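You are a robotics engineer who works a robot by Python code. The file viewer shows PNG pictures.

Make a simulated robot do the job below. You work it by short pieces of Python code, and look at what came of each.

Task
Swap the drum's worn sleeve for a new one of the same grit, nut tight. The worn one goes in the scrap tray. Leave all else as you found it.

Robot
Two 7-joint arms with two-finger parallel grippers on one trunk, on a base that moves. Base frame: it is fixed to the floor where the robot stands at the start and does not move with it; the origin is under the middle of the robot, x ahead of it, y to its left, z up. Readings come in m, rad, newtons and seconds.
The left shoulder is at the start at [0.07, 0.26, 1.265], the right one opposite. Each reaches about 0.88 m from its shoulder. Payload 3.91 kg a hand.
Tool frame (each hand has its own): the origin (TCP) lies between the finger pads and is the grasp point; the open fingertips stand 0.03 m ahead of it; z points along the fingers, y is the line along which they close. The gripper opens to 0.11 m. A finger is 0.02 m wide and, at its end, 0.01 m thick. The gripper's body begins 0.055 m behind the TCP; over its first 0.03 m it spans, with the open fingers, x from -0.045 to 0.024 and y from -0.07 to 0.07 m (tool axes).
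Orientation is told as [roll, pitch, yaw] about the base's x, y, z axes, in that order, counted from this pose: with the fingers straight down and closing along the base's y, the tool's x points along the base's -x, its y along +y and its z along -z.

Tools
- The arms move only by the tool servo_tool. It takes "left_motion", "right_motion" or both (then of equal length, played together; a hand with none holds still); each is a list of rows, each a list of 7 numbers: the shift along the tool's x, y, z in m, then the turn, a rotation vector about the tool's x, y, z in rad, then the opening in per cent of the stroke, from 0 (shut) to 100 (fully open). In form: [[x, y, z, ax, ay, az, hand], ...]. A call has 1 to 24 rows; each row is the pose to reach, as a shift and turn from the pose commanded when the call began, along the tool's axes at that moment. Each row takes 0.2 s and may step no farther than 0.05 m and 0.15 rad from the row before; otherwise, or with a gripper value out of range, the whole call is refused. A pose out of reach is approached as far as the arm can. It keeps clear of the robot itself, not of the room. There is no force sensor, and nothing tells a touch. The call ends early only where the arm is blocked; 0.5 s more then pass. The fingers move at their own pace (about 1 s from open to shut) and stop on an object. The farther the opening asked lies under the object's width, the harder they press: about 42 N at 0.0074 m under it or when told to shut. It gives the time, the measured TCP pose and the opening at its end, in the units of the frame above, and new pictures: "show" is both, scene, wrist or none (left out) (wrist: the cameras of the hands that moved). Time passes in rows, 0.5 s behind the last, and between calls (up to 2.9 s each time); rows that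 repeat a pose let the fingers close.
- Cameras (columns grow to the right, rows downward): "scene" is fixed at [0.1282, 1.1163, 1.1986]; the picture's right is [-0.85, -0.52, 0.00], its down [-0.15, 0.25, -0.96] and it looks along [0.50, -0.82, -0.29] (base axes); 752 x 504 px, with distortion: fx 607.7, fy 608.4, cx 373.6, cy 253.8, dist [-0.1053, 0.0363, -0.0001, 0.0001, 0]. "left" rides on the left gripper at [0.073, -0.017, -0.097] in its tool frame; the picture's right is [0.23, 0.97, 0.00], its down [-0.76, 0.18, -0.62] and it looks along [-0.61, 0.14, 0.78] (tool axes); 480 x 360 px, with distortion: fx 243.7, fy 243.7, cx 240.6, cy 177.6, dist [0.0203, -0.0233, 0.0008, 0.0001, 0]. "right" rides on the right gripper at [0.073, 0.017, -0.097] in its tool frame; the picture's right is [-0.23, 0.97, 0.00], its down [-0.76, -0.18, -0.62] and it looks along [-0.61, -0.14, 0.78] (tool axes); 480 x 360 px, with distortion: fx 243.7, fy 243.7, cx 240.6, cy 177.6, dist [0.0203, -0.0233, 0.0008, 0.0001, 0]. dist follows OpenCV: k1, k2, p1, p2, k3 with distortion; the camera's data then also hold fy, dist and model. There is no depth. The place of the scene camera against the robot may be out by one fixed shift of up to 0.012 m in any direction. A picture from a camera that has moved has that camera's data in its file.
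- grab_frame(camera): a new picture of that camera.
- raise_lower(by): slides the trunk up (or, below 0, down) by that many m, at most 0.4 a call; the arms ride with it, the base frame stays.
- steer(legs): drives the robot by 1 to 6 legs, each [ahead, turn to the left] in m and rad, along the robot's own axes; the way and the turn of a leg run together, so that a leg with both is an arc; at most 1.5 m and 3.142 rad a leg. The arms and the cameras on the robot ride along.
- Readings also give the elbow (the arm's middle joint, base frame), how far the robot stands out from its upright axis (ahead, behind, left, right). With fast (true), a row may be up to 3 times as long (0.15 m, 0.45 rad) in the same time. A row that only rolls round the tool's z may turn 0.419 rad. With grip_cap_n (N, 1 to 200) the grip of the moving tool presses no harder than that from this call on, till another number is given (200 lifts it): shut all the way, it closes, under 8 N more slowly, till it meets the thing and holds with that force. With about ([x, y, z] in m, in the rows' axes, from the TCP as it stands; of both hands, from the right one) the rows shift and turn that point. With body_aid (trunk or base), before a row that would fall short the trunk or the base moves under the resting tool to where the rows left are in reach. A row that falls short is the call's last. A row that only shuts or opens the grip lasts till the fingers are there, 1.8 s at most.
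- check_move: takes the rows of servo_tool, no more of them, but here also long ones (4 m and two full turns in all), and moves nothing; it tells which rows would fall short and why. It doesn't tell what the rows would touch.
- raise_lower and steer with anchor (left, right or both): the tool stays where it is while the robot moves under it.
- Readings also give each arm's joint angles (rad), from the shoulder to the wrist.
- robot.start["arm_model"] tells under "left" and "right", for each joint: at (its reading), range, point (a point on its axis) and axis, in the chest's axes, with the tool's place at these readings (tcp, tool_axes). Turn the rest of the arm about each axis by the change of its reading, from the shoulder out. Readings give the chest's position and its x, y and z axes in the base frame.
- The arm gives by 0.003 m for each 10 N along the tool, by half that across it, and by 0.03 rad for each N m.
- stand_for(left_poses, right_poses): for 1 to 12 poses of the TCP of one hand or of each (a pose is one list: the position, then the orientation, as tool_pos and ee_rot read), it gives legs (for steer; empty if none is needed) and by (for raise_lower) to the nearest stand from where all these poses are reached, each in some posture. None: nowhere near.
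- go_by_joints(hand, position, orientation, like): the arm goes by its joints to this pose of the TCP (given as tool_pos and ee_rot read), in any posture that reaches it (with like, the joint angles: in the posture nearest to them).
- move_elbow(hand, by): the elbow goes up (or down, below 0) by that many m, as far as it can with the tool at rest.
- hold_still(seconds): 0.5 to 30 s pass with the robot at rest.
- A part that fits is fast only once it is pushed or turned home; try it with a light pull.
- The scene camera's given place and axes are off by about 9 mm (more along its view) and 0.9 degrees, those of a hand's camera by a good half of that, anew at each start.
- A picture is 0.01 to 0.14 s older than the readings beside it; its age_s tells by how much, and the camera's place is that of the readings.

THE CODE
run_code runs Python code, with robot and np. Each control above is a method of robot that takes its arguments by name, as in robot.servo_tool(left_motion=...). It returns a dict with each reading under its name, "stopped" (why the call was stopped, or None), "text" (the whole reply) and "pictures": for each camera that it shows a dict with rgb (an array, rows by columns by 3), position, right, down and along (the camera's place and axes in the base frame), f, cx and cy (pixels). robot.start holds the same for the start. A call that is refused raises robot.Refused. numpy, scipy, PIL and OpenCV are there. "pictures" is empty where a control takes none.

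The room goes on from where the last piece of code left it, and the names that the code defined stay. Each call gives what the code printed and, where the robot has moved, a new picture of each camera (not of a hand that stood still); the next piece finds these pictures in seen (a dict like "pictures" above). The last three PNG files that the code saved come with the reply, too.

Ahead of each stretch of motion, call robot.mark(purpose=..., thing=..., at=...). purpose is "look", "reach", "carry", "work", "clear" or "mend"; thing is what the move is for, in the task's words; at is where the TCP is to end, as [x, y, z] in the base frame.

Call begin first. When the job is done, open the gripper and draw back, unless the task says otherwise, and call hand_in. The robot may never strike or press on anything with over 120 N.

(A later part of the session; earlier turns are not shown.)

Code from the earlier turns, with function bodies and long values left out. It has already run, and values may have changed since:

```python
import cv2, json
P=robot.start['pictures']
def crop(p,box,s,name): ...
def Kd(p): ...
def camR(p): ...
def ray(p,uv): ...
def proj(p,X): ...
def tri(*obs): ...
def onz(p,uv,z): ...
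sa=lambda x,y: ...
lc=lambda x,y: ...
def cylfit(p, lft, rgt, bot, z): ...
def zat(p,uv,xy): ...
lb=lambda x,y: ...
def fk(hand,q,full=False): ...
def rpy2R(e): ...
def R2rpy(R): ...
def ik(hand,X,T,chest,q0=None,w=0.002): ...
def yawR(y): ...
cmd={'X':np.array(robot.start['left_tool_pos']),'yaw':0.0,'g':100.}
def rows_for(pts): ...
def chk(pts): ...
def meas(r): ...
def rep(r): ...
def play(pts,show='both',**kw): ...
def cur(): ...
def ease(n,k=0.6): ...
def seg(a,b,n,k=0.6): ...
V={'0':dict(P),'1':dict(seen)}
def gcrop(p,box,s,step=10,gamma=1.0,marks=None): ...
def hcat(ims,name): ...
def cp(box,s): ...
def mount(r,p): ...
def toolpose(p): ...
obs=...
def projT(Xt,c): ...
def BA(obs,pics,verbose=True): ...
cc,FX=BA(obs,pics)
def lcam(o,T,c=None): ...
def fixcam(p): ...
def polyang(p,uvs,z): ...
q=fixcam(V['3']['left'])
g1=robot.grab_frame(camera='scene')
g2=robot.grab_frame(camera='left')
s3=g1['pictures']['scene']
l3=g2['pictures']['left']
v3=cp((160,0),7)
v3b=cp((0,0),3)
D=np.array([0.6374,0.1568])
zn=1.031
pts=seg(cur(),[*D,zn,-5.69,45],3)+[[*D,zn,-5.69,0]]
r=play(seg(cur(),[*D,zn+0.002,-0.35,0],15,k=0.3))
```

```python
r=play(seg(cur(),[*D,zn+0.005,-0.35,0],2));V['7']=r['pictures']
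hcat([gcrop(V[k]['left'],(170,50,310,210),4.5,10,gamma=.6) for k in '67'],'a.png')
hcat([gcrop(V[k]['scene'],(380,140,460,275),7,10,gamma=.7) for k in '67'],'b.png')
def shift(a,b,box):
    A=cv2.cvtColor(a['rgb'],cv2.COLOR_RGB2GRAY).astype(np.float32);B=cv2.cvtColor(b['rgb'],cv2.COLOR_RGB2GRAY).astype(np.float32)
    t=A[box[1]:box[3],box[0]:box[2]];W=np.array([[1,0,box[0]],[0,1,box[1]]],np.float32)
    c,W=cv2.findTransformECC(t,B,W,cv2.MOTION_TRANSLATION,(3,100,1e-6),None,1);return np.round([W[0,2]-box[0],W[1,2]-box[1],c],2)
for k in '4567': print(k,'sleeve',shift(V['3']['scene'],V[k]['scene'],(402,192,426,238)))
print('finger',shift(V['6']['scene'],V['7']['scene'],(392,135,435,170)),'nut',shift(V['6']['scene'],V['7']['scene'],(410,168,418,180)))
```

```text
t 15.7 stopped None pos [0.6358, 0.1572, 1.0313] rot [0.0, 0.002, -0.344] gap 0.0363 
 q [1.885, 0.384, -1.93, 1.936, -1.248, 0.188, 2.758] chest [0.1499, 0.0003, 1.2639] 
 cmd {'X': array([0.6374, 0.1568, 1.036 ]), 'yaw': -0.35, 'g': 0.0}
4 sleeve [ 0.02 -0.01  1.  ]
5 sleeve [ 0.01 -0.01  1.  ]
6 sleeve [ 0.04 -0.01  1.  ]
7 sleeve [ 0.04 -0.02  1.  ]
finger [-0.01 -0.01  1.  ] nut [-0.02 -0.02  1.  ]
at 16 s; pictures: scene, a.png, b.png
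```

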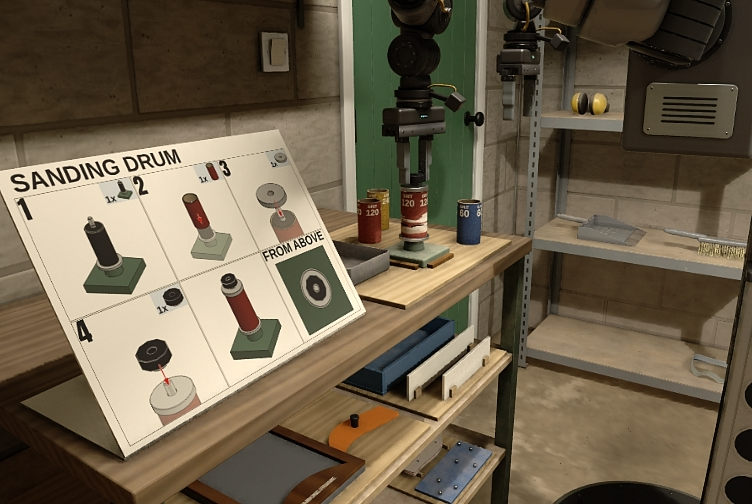

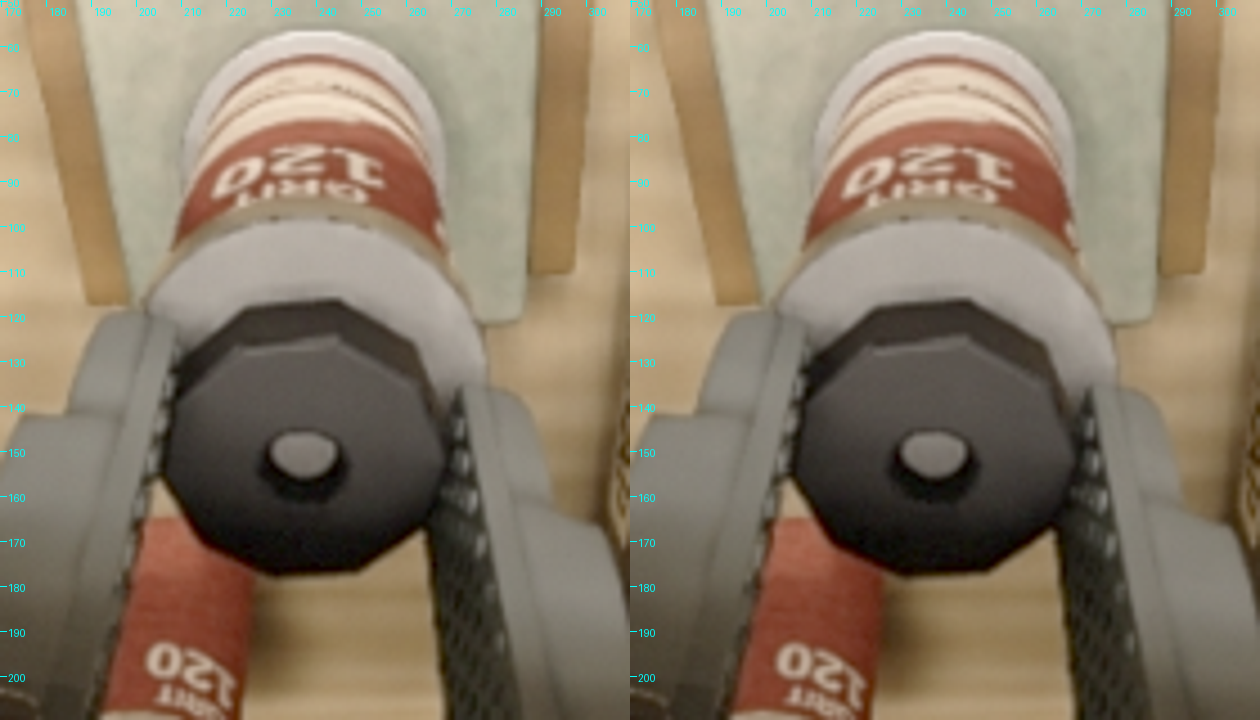

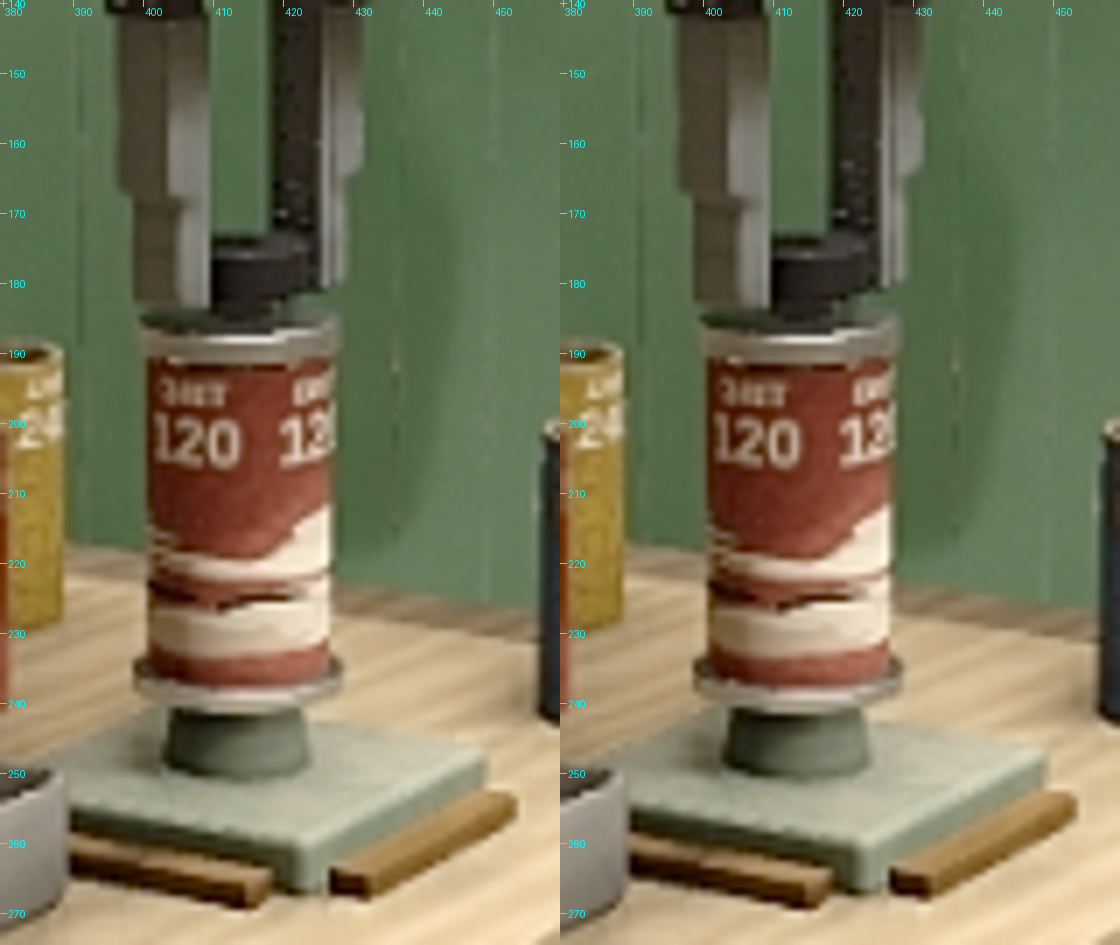

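```python
def stroke_off(z0,k,rise=0.0035):
    pts=[[*D,z0,-0.35,0],[*D,z0,-0.35,46]]
    pts+=seg(pts[-1],[*D,z0,-6.005,46],15,k=0.2)+[[*D,z0,-6.005,0]]
    r=play(pts);V[k+'a']=r['pictures']
    r=play(seg(cur(),[*D,z0+rise,-0.35,0],15,k=0.2));V[k]=r['pictures']
    print('finger',shift(V['6']['scene'],V[k]['scene'],(392,135,435,165)),'sleeve',shift(V['3']['scene'],V[k]['scene'],(402,192,426,238)))
    hcat([gcrop(V[j]['left'],(170,50,310,210),4.5,10,gamma=.6) for j in (k+'a',k)],'a.png')
    hcat([gcrop(V[j]['scene'],(380,140,460,275),7,10,gamma=.7) for j in (k+'a',k)],'b.png')
stroke_off(zn+0.0015,'8',0.004)
```

```text
t 20.7 stopped None pos [0.6356, 0.1569, 1.0316] rot [0.004, -0.001, 0.278] gap 0.0343 
 q [2.086, 0.272, -2.278, 1.96, -0.892, 0.265, -2.833] chest [0.1493, -0.0009, 1.2635] 
 cmd {'X': array([0.6374, 0.1568, 1.0325]), 'yaw': -6.005, 'g': 0.0}
t 24.2 stopped None pos [0.6355, 0.1567, 1.0336] rot [0.004, 0.002, -0.348] gap 0.0343 
 q [1.892, 0.379, -1.946, 1.932, -1.234, 0.188, 2.752] chest [0.1496, 0.0003, 1.2656] 
 cmd {'X': array([0.6374, 0.1568, 1.0365]), 'yaw': -0.34999999999999964, 'g': 0.0}
finger [-0.01 -1.12  0.93] sleeve [ 0.02 -0.01  1.  ]
at 24 s; pictures: scene, a.png, b.png
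```

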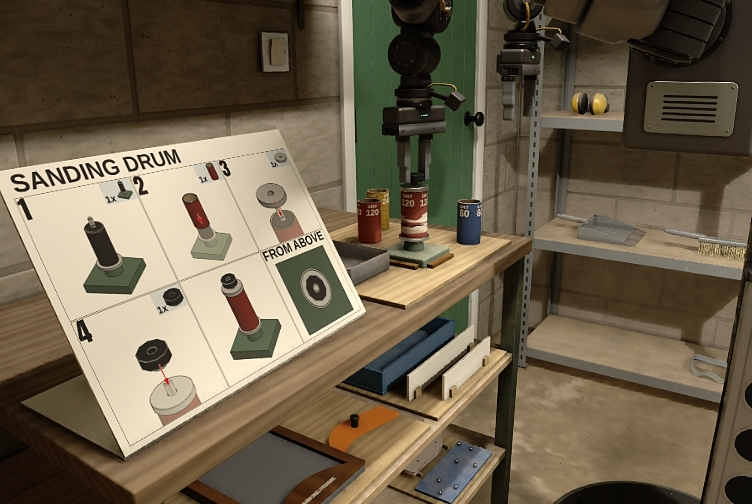

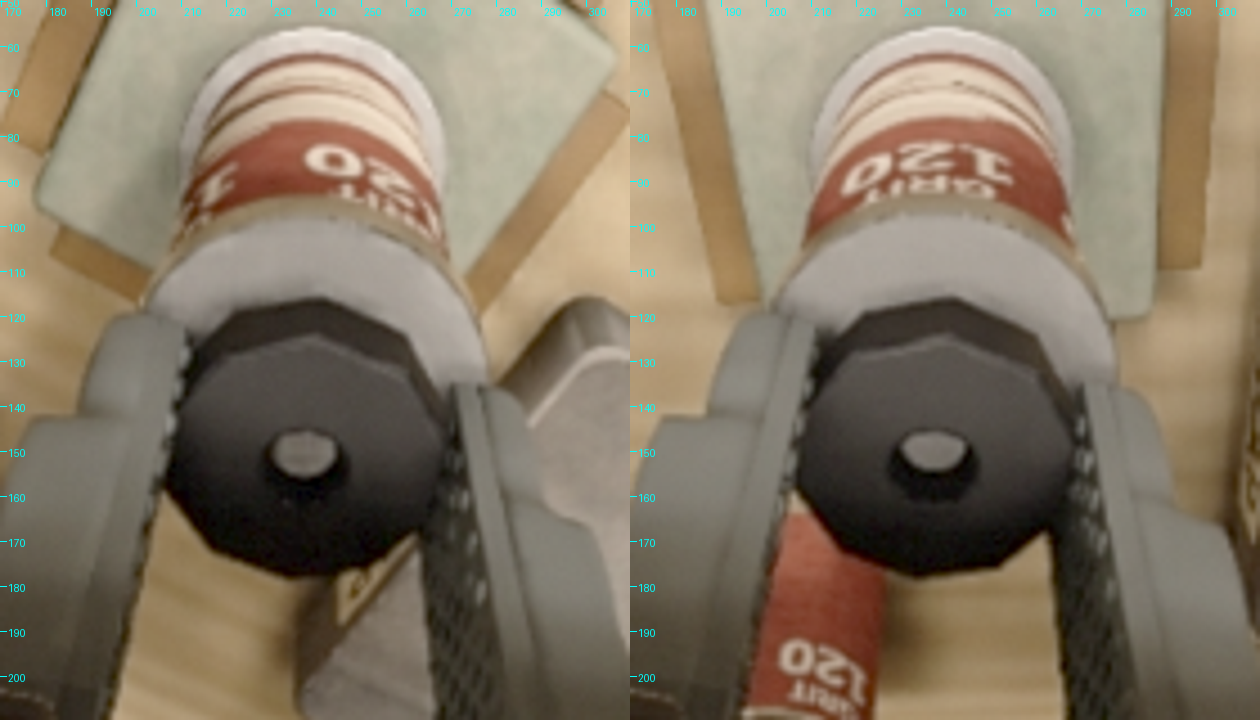

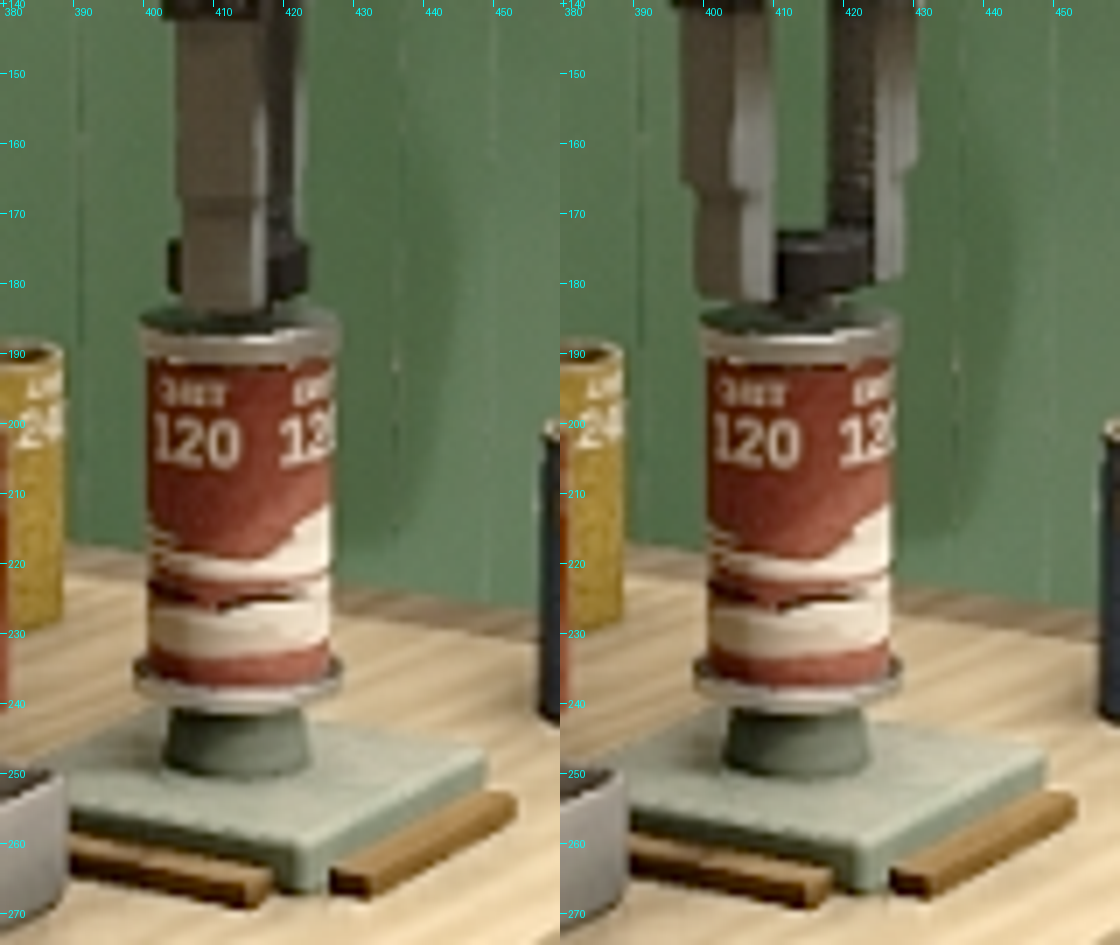

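```python
stroke_off(zn+0.003,'9',0.004)
print('nut',shift(V['8']['scene'],V['9']['scene'],(411,168,417,178)),shift(V['6']['scene'],V['8']['scene'],(411,168,417,178)))
```

```text
t 29.7 stopped None pos [0.6344, 0.1562, 1.0342] rot [-0.001, -0.002, 0.28] gap 0.0358 
 q [2.066, 0.295, -2.227, 1.96, -0.944, 0.26, -2.84] chest [0.1485, 0.0002, 1.2636] 
 cmd {'X': array([0.6374, 0.1568, 1.034 ]), 'yaw': -6.005, 'g': 0.0}
t 33.2 stopped None pos [0.6357, 0.1571, 1.0358] rot [0.003, 0.004, -0.346] gap 0.0341 
 q [1.901, 0.38, -1.932, 1.932, -1.25, 0.206, 2.752] chest [0.1488, 0.0003, 1.2614] 
 cmd {'X': array([0.6374, 0.1568, 1.038 ]), 'yaw': -0.34999999999999964, 'g': 0.0}
finger [-0.15 -2.58  0.94] sleeve [0.22 0.04 0.99]
nut [ 0.3  -0.64  0.97] [-0.06 -0.86  0.98]
at 33 s; pictures: scene, a.png, b.png
```

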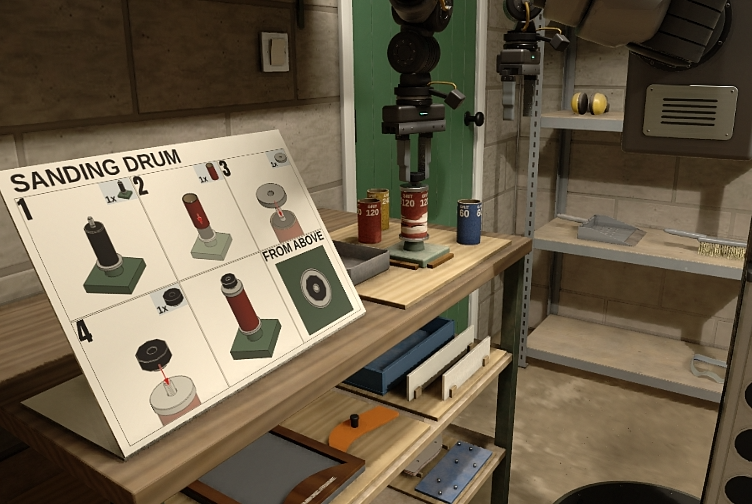

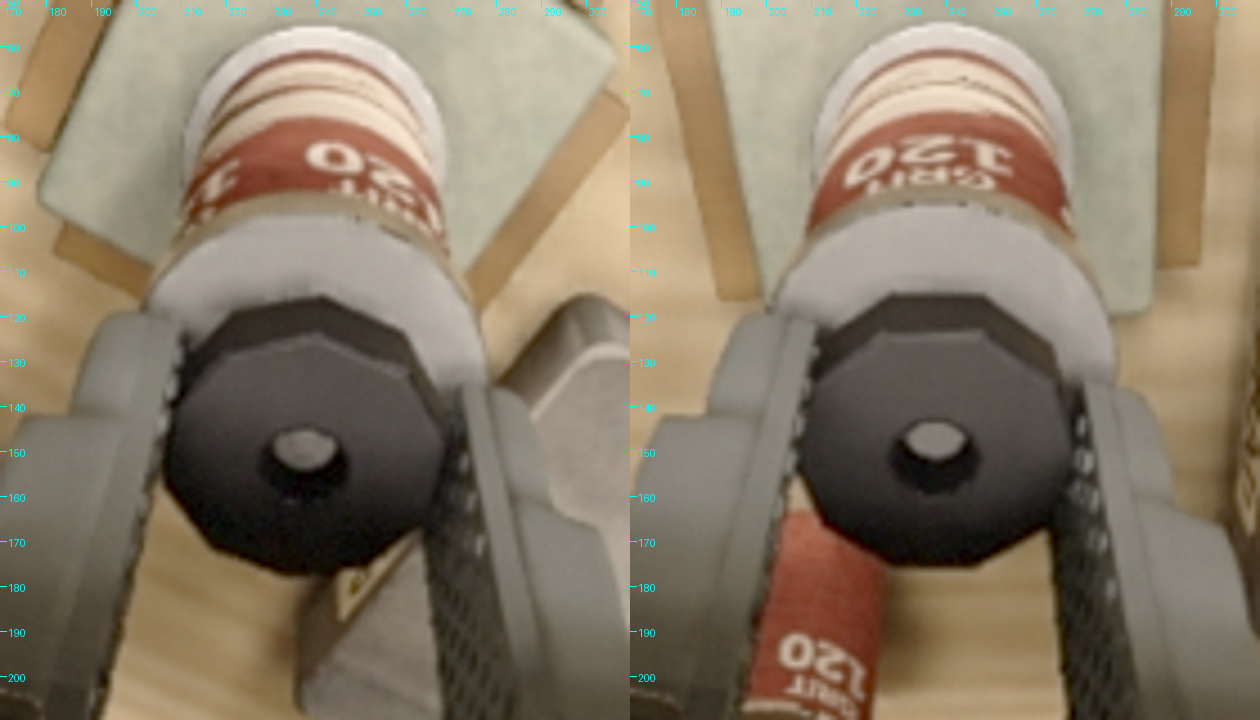

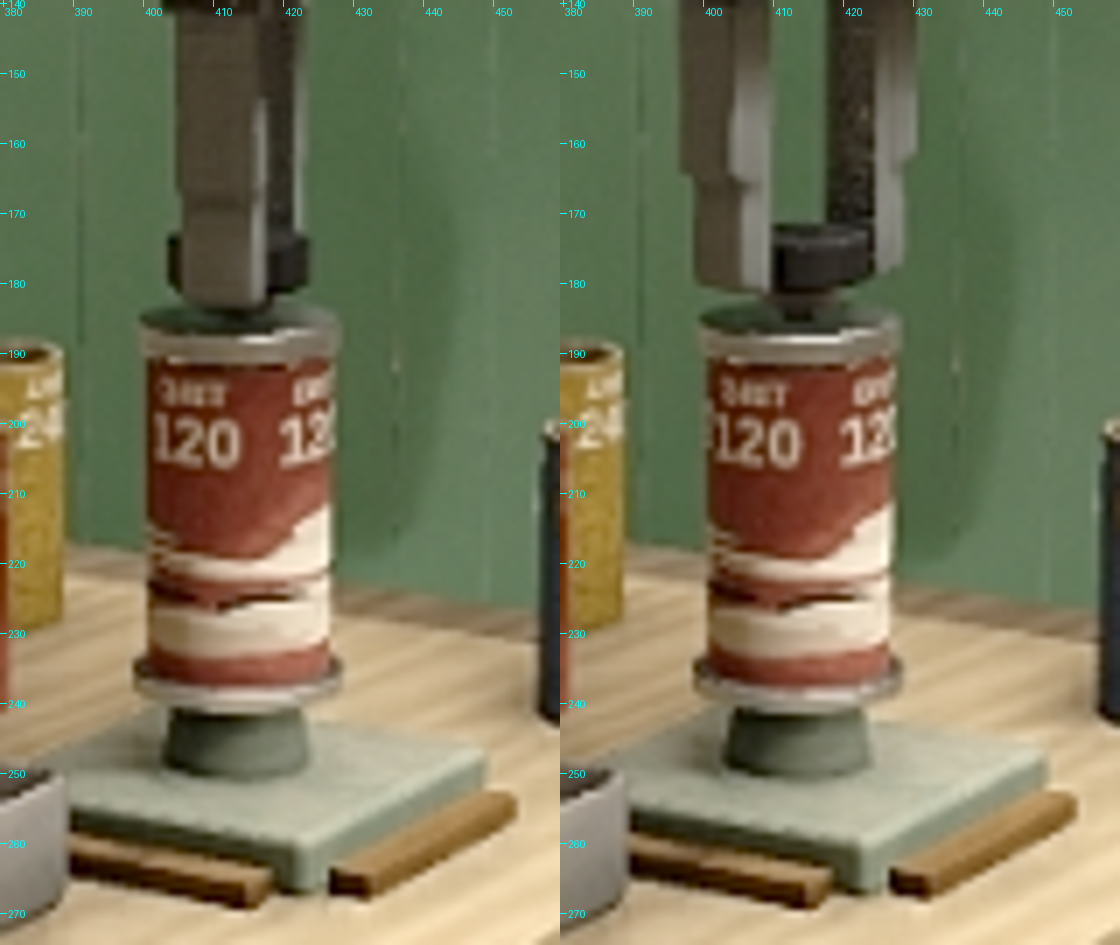

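```python
for k in ['8a','8','9a','9']:
    print(k,'base',shift(V['3']['scene'],V[k]['scene'],(415,246,450,262)),'neck',shift(V['3']['scene'],V[k]['scene'],(400,241,427,252)),'flange',shift(V['3']['scene'],V[k]['scene'],(396,231,431,243)),'washer',shift(V['3']['scene'],V[k]['scene'],(396,186,431,191)),'txt',shift(V['3']['scene'],V[k]['scene'],(403,193,424,208)))
hcat([gcrop(V[j]['scene'],(395,165,432,200),11,5,gamma=.55) for j in ('6','8','9')],'a.png')
hcat([gcrop(V[j]['left'],(200,105,275,185),5.5,10,gamma=.5) for j in ('6','8','9')],'b.png')
```

```text
8a base [-0.02  0.01  1.  ] neck [0.14 0.06 1.  ] flange [0.06 0.02 0.99] washer [0.21 0.23 0.94] txt [0.03 0.02 0.99]
8 base [ 0.02 -0.03  1.  ] neck [0.1  0.05 1.  ] flange [ 0.04 -0.02  0.99] washer [-0.25  0.08  0.96] txt [ 0.02 -0.02  0.98]
9a base [-0.04  0.01  1.  ] neck [0.1  0.09 1.  ] flange [-0.02  0.02  0.99] washer [0.28 0.21 0.94] txt [0.01 0.01 0.98]
9 base [ 0.16 -0.    0.99] neck [0.21 0.04 0.99] flange [0.1  0.03 0.99] washer [0.23 0.05 0.95] txt [ 0.23 -0.    0.97]
at 33 s; pictures: a.png, b.png
```

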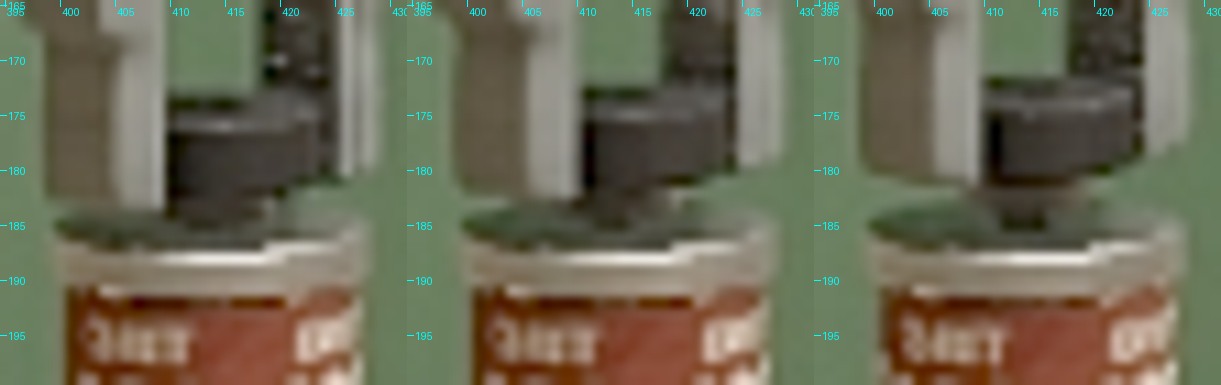

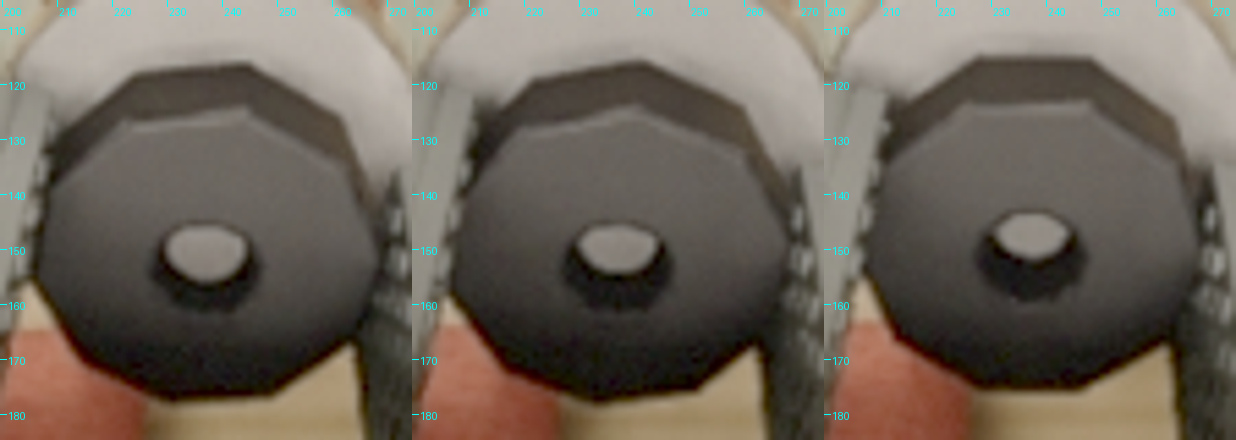

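```python
r=play(seg(cur(),[*D,zn+0.010,-0.35,0],2));V['10']=r['pictures']
print('finger',shift(V['9']['scene'],V['10']['scene'],(392,135,435,165)),'sleeve',shift(V['9']['scene'],V['10']['scene'],(402,192,426,238)),'nut',shift(V['9']['scene'],V['10']['scene'],(411,167,417,178)))
hcat([gcrop(V[j]['scene'],(395,160,432,200),11,5,gamma=.55) for j in ('9','10')],'a.png')
hcat([gcrop(V[j]['left'],(200,105,275,185),5.5,10,gamma=.5) for j in ('9','10')],'b.png')
```

```text
t 33.8 stopped None pos [0.6358, 0.1576, 1.0359] rot [0.0, 0.006, -0.35] gap 0.0341 
 q [1.901, 0.384, -1.93, 1.934, -1.25, 0.208, 2.751] chest [0.1507, 0.0007, 1.262] 
 cmd {'X': array([0.6374, 0.1568, 1.041 ]), 'yaw': -0.35, 'g': 0.0}
finger [-0.18 -0.07  0.99] sleeve [-0.14  0.03  1.  ] nut [-0.01  0.04  1.  ]
at 34 s; pictures: scene, a.png, b.png
```

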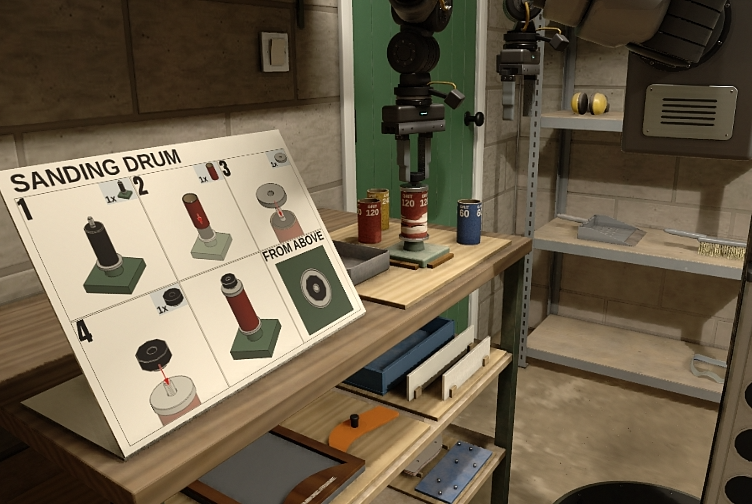

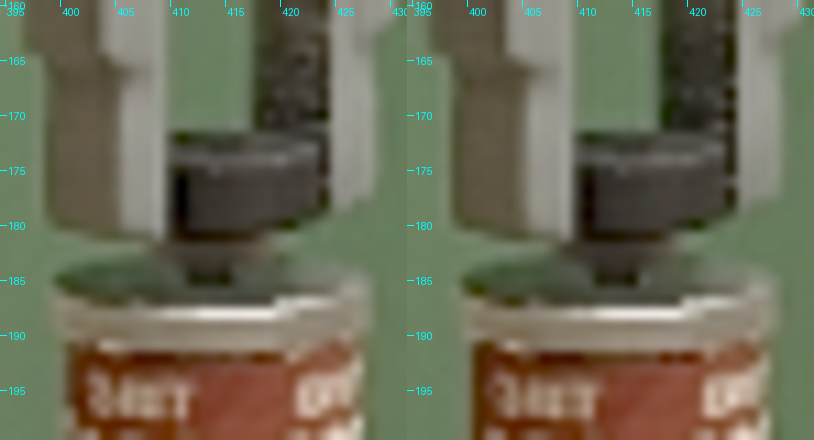

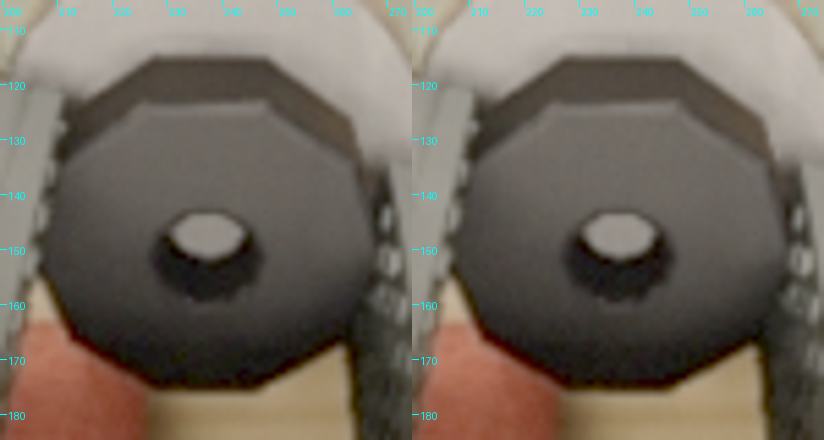

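```python
def toolcam(p):
    q=lcam(np.zeros(3),np.eye(3));q['rgb']=p['rgb'];return q
TC=toolcam(P['left'])
b=lambda i:(lambda x,y:cp((200,105),5.5)(x-412*i,y))
for name,i,z,cs in [('6',0,0.0175,[(127,122),(246,108),(345,163),(377,268),(353,342),(272,396),(168,401),(80,364),(35,280)]),('8',1,0.018,[(521,128),(634,105),(742,152),(786,250),(700,389),(596,403),(505,370),(452,297)]),('9',2,0.0193,[(968,104),(1088,101),(1177,162),(1200,262),(1168,342),(1080,389),(977,389),(896,340),(862,255),(877,165)])]:
    c,rr,a,m=polyang(TC,[b(i)(*u) for u in cs],z);print(name,c,round(rr,4),a.round(0),round(m,1))
```

```text
6 [-0.0001 -0.0001] 0.0182 [ -37.   -0.   35.   77.  108.  144. -179. -145. -108.] 0.2
8 [-0.0003 -0.0003] 0.0181 [ -43.   -7.   30.   70.  137.  175. -150. -115.] -6.0
9 [ 0.0002 -0.0001] 0.0182 [ -32.    5.   40.   79.  113.  150. -173. -139. -103.  -68.] 5.2
at 34 s; pictures: none, as the robot has not moved
```

```python
stroke_off(zn+0.004,'11',0.0035)
print('nut',shift(V['9']['scene'],V['11']['scene'],(411,167,417,178)))
```

```text
t 38.8 stopped None pos [0.636, 0.1581, 1.0353] rot [0.005, 0.0, 0.281] gap 0.0355 
 q [2.079, 0.284, -2.253, 1.958, -0.918, 0.267, -2.838] chest [0.1479, 0.0002, 1.2652] 
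 cmd {'X': array([0.6374, 0.1568, 1.035 ]), 'yaw': -6.005, 'g': 0.0}
t 42.2 stopped None pos [0.6358, 0.1572, 1.0347] rot [0.002, 0.001, -0.346] gap 0.0343 
 q [1.909, 0.379, -1.953, 1.936, -1.227, 0.204, 2.758] chest [0.1495, 0.0001, 1.2634] 
 cmd {'X': array([0.6374, 0.1568, 1.0385]), 'yaw': -0.34999999999999964, 'g': 0.0}
finger [-0.2  -2.51  0.96] sleeve [0.03 0.08 0.99]
nut [-0.15 -0.77  0.98]
at 42 s; pictures: scene, a.png, b.png
```

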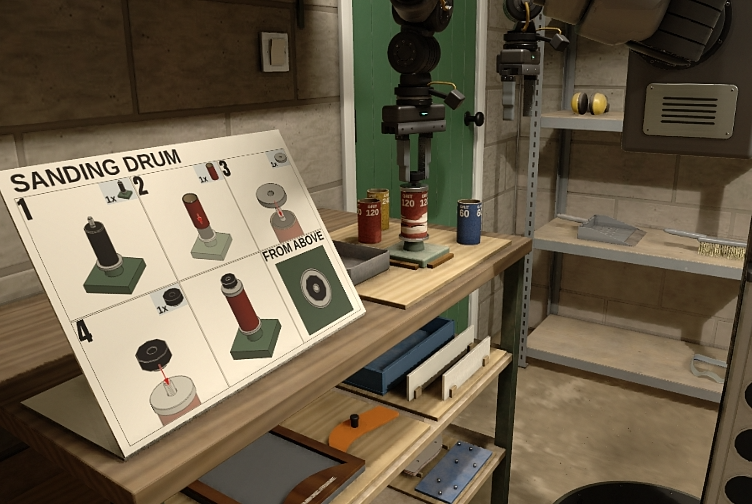

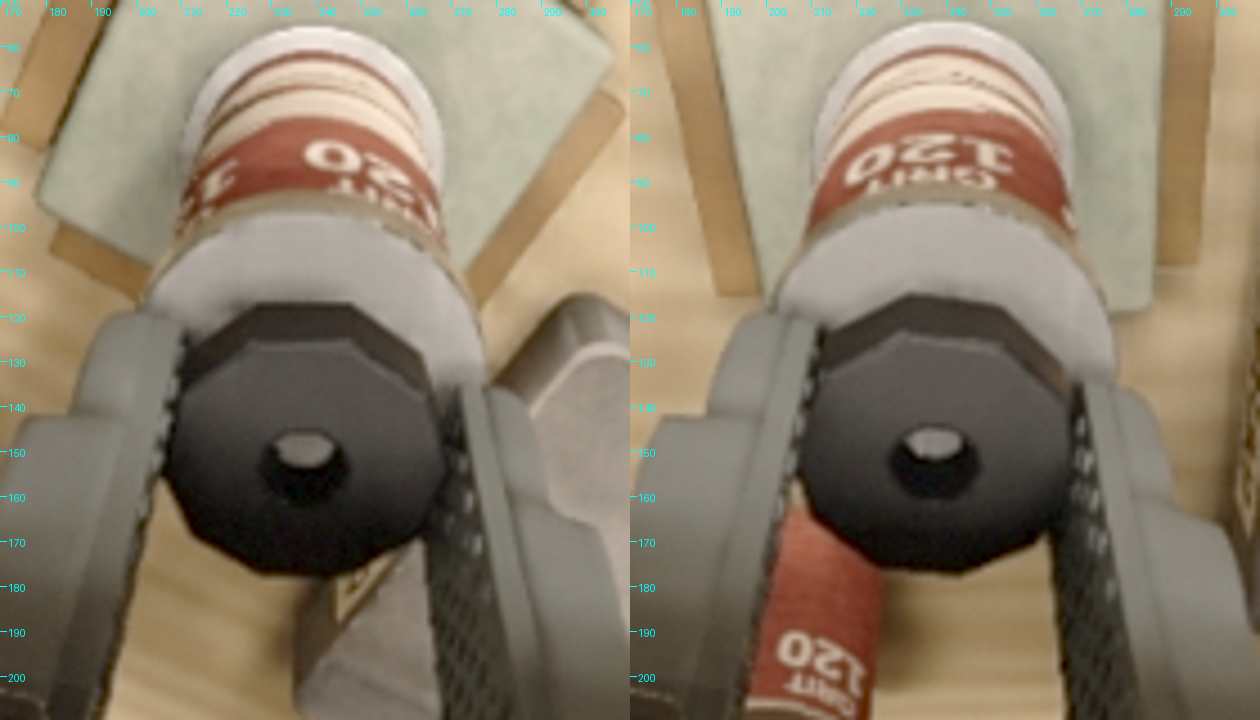

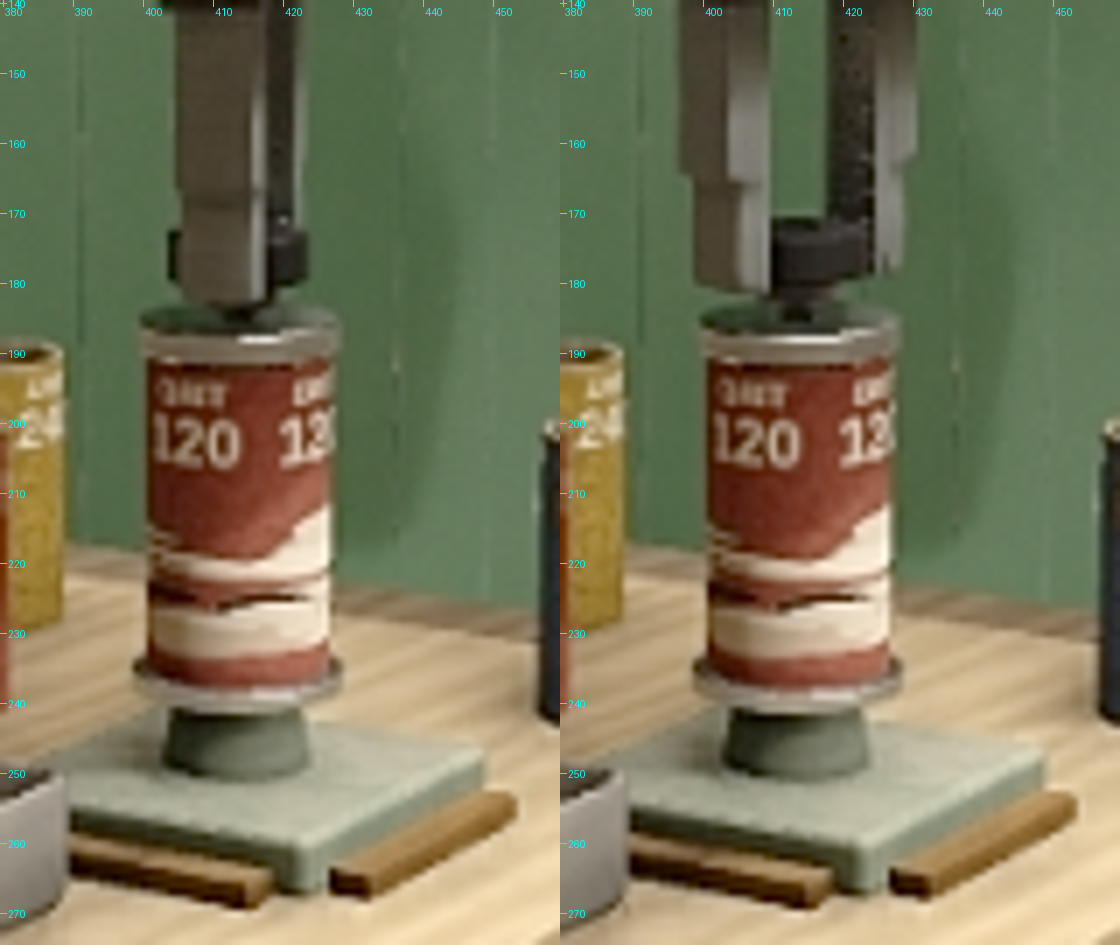

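```python
def shift2(a,b,box,init=(0,0)):
    A=cv2.cvtColor(a['rgb'],cv2.COLOR_RGB2GRAY).astype(np.float32);B=cv2.cvtColor(b['rgb'],cv2.COLOR_RGB2GRAY).astype(np.float32)
    t=A[box[1]:box[3],box[0]:box[2]];W=np.array([[1,0,box[0]+init[0]],[0,1,box[1]+init[1]]],np.float32)
    c,W=cv2.findTransformECC(t,B,W,cv2.MOTION_TRANSLATION,(3,100,1e-6),None,1);return np.array([W[0,2]-box[0],W[1,2]-box[1],c])
def hand_z(k):
    e=(cmd['X'][2]-zn-0.0013)/0.00178
    s=shift2(V['6']['scene'],V[k]['scene'],(388,110,440,165),(0,-e+0.8));return zn+0.0013-s[1]*0.00178,s
for k in ['7','8','9','11']: print(k,shift2(V['6']['scene'],V[k]['scene'],(388,110,440,165),(0,-1.5)))
nst=4
def one():
    global nst
    z0=zn+0.0013+0.00135*(nst-1);nst+=1;k='s%d'%nst
    stroke_off(z0,k,0.004);z,s=hand_z(k);print(k,'hand z',round(z,4),'bias',round(cmd['X'][2]-z,4),s);return cmd['X'][2]-z
one()
```

```text
7 [ 0.0189 -0.0007  0.9955]
8 [ 0.0367 -0.9852  0.9587]
9 [-0.1586 -2.5823  0.9647]
11 [-0.2258 -2.5342  0.9524]
t 47.2 stopped None pos [0.6357, 0.1581, 1.0361] rot [0.002, -0.006, 0.278] gap 0.0357 
 q [2.068, 0.295, -2.222, 1.96, -0.953, 0.262, -2.843] chest [0.1485, -0.0008, 1.2646] 
 cmd {'X': array([0.6374, 0.1568, 1.0364]), 'yaw': -6.005, 'g': 0.0}
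t 50.7 stopped None pos [0.6348, 0.1575, 1.0393] rot [0.005, -0.002, -0.346] gap 0.0342 
 q [1.927, 0.375, -1.965, 1.941, -1.216, 0.213, 2.766] chest [0.1488, 0.0009, 1.2638] 
 cmd {'X': array([0.6374, 0.1568, 1.0404]), 'yaw': -0.34999999999999964, 'g': 0.0}
finger [ 0.4  -4.95  0.94] sleeve [0.09 0.08 0.99]
s5 hand z 1.041 bias -0.0007 [ 0.5336 -4.891   0.9507]
at 51 s; pictures: scene, left, a.png, b.png
```

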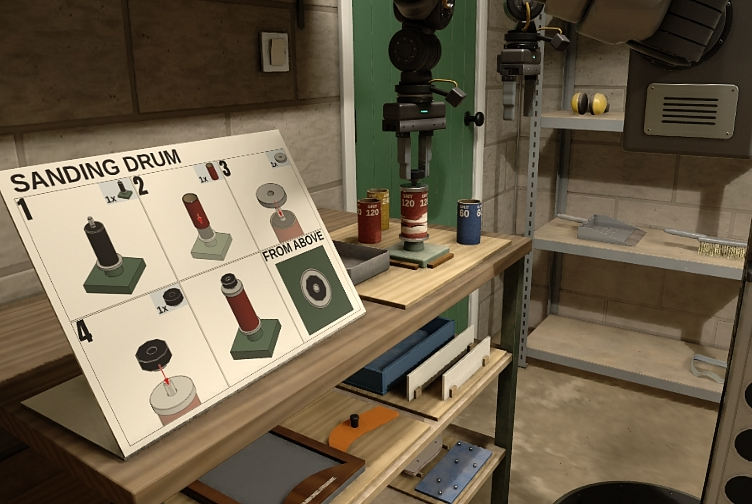

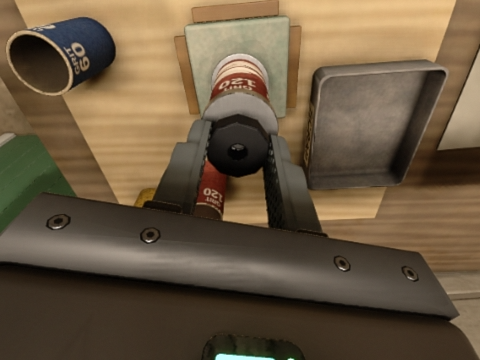

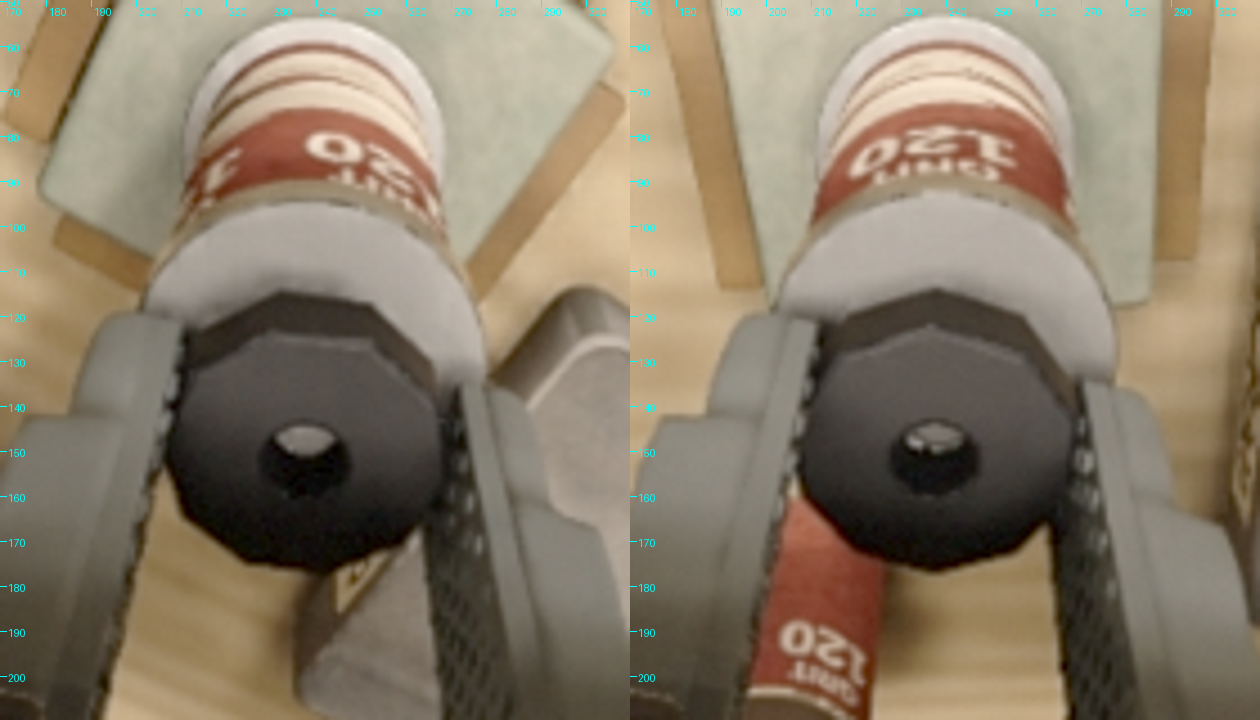

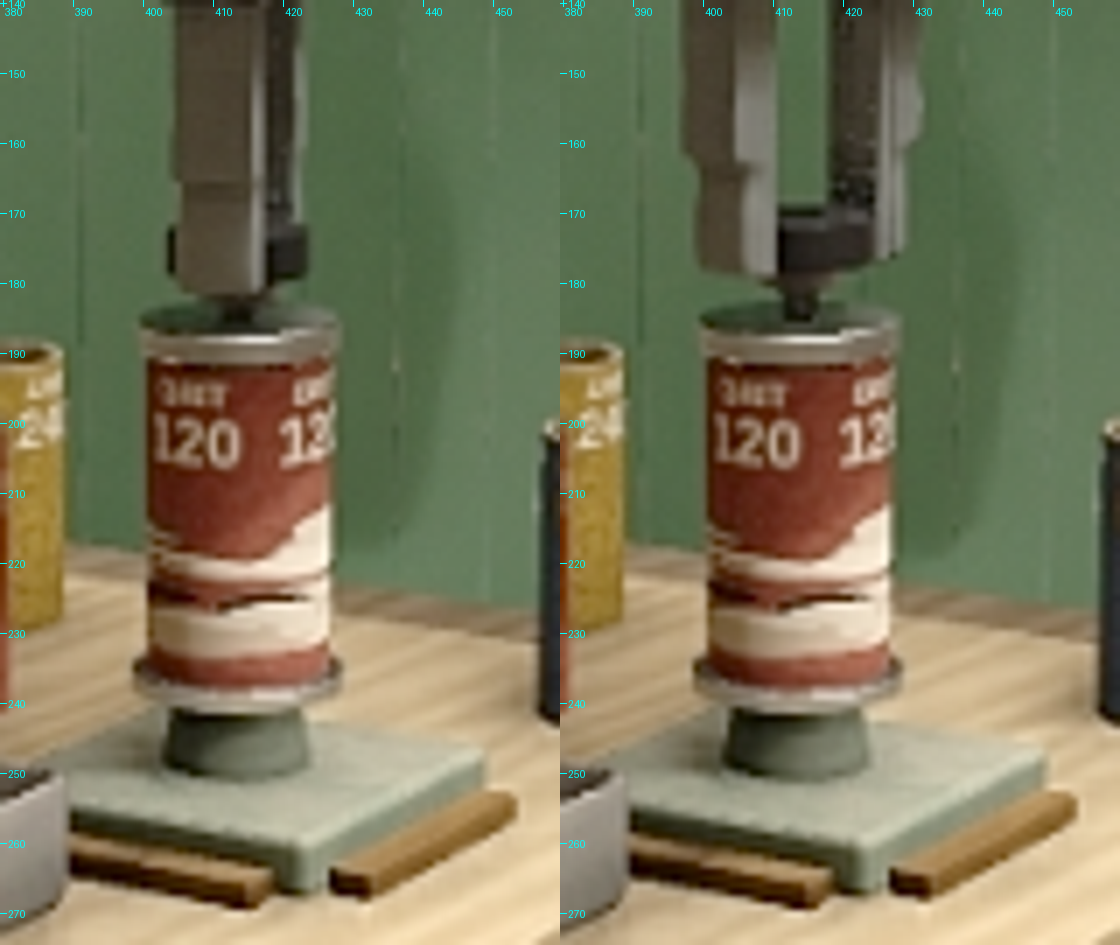

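```python
gcrop(V['s5']['scene'],(320,180,540,320),6,10).save('a.png')
gcrop(V['s5']['left'],(0,0,480,230),3,20,gamma=.85,marks=proj(fixcam(V['s5']['left']),[FX[n] for n in FX])).save('b.png')
gcrop(V['8a']['left'],(0,0,480,230),3,20,gamma=.85,marks=proj(fixcam(V['8a']['left']),[FX[n] for n in FX])).save('c.png')
```

```text
at 51 s; pictures: a.png, b.png, c.png
```

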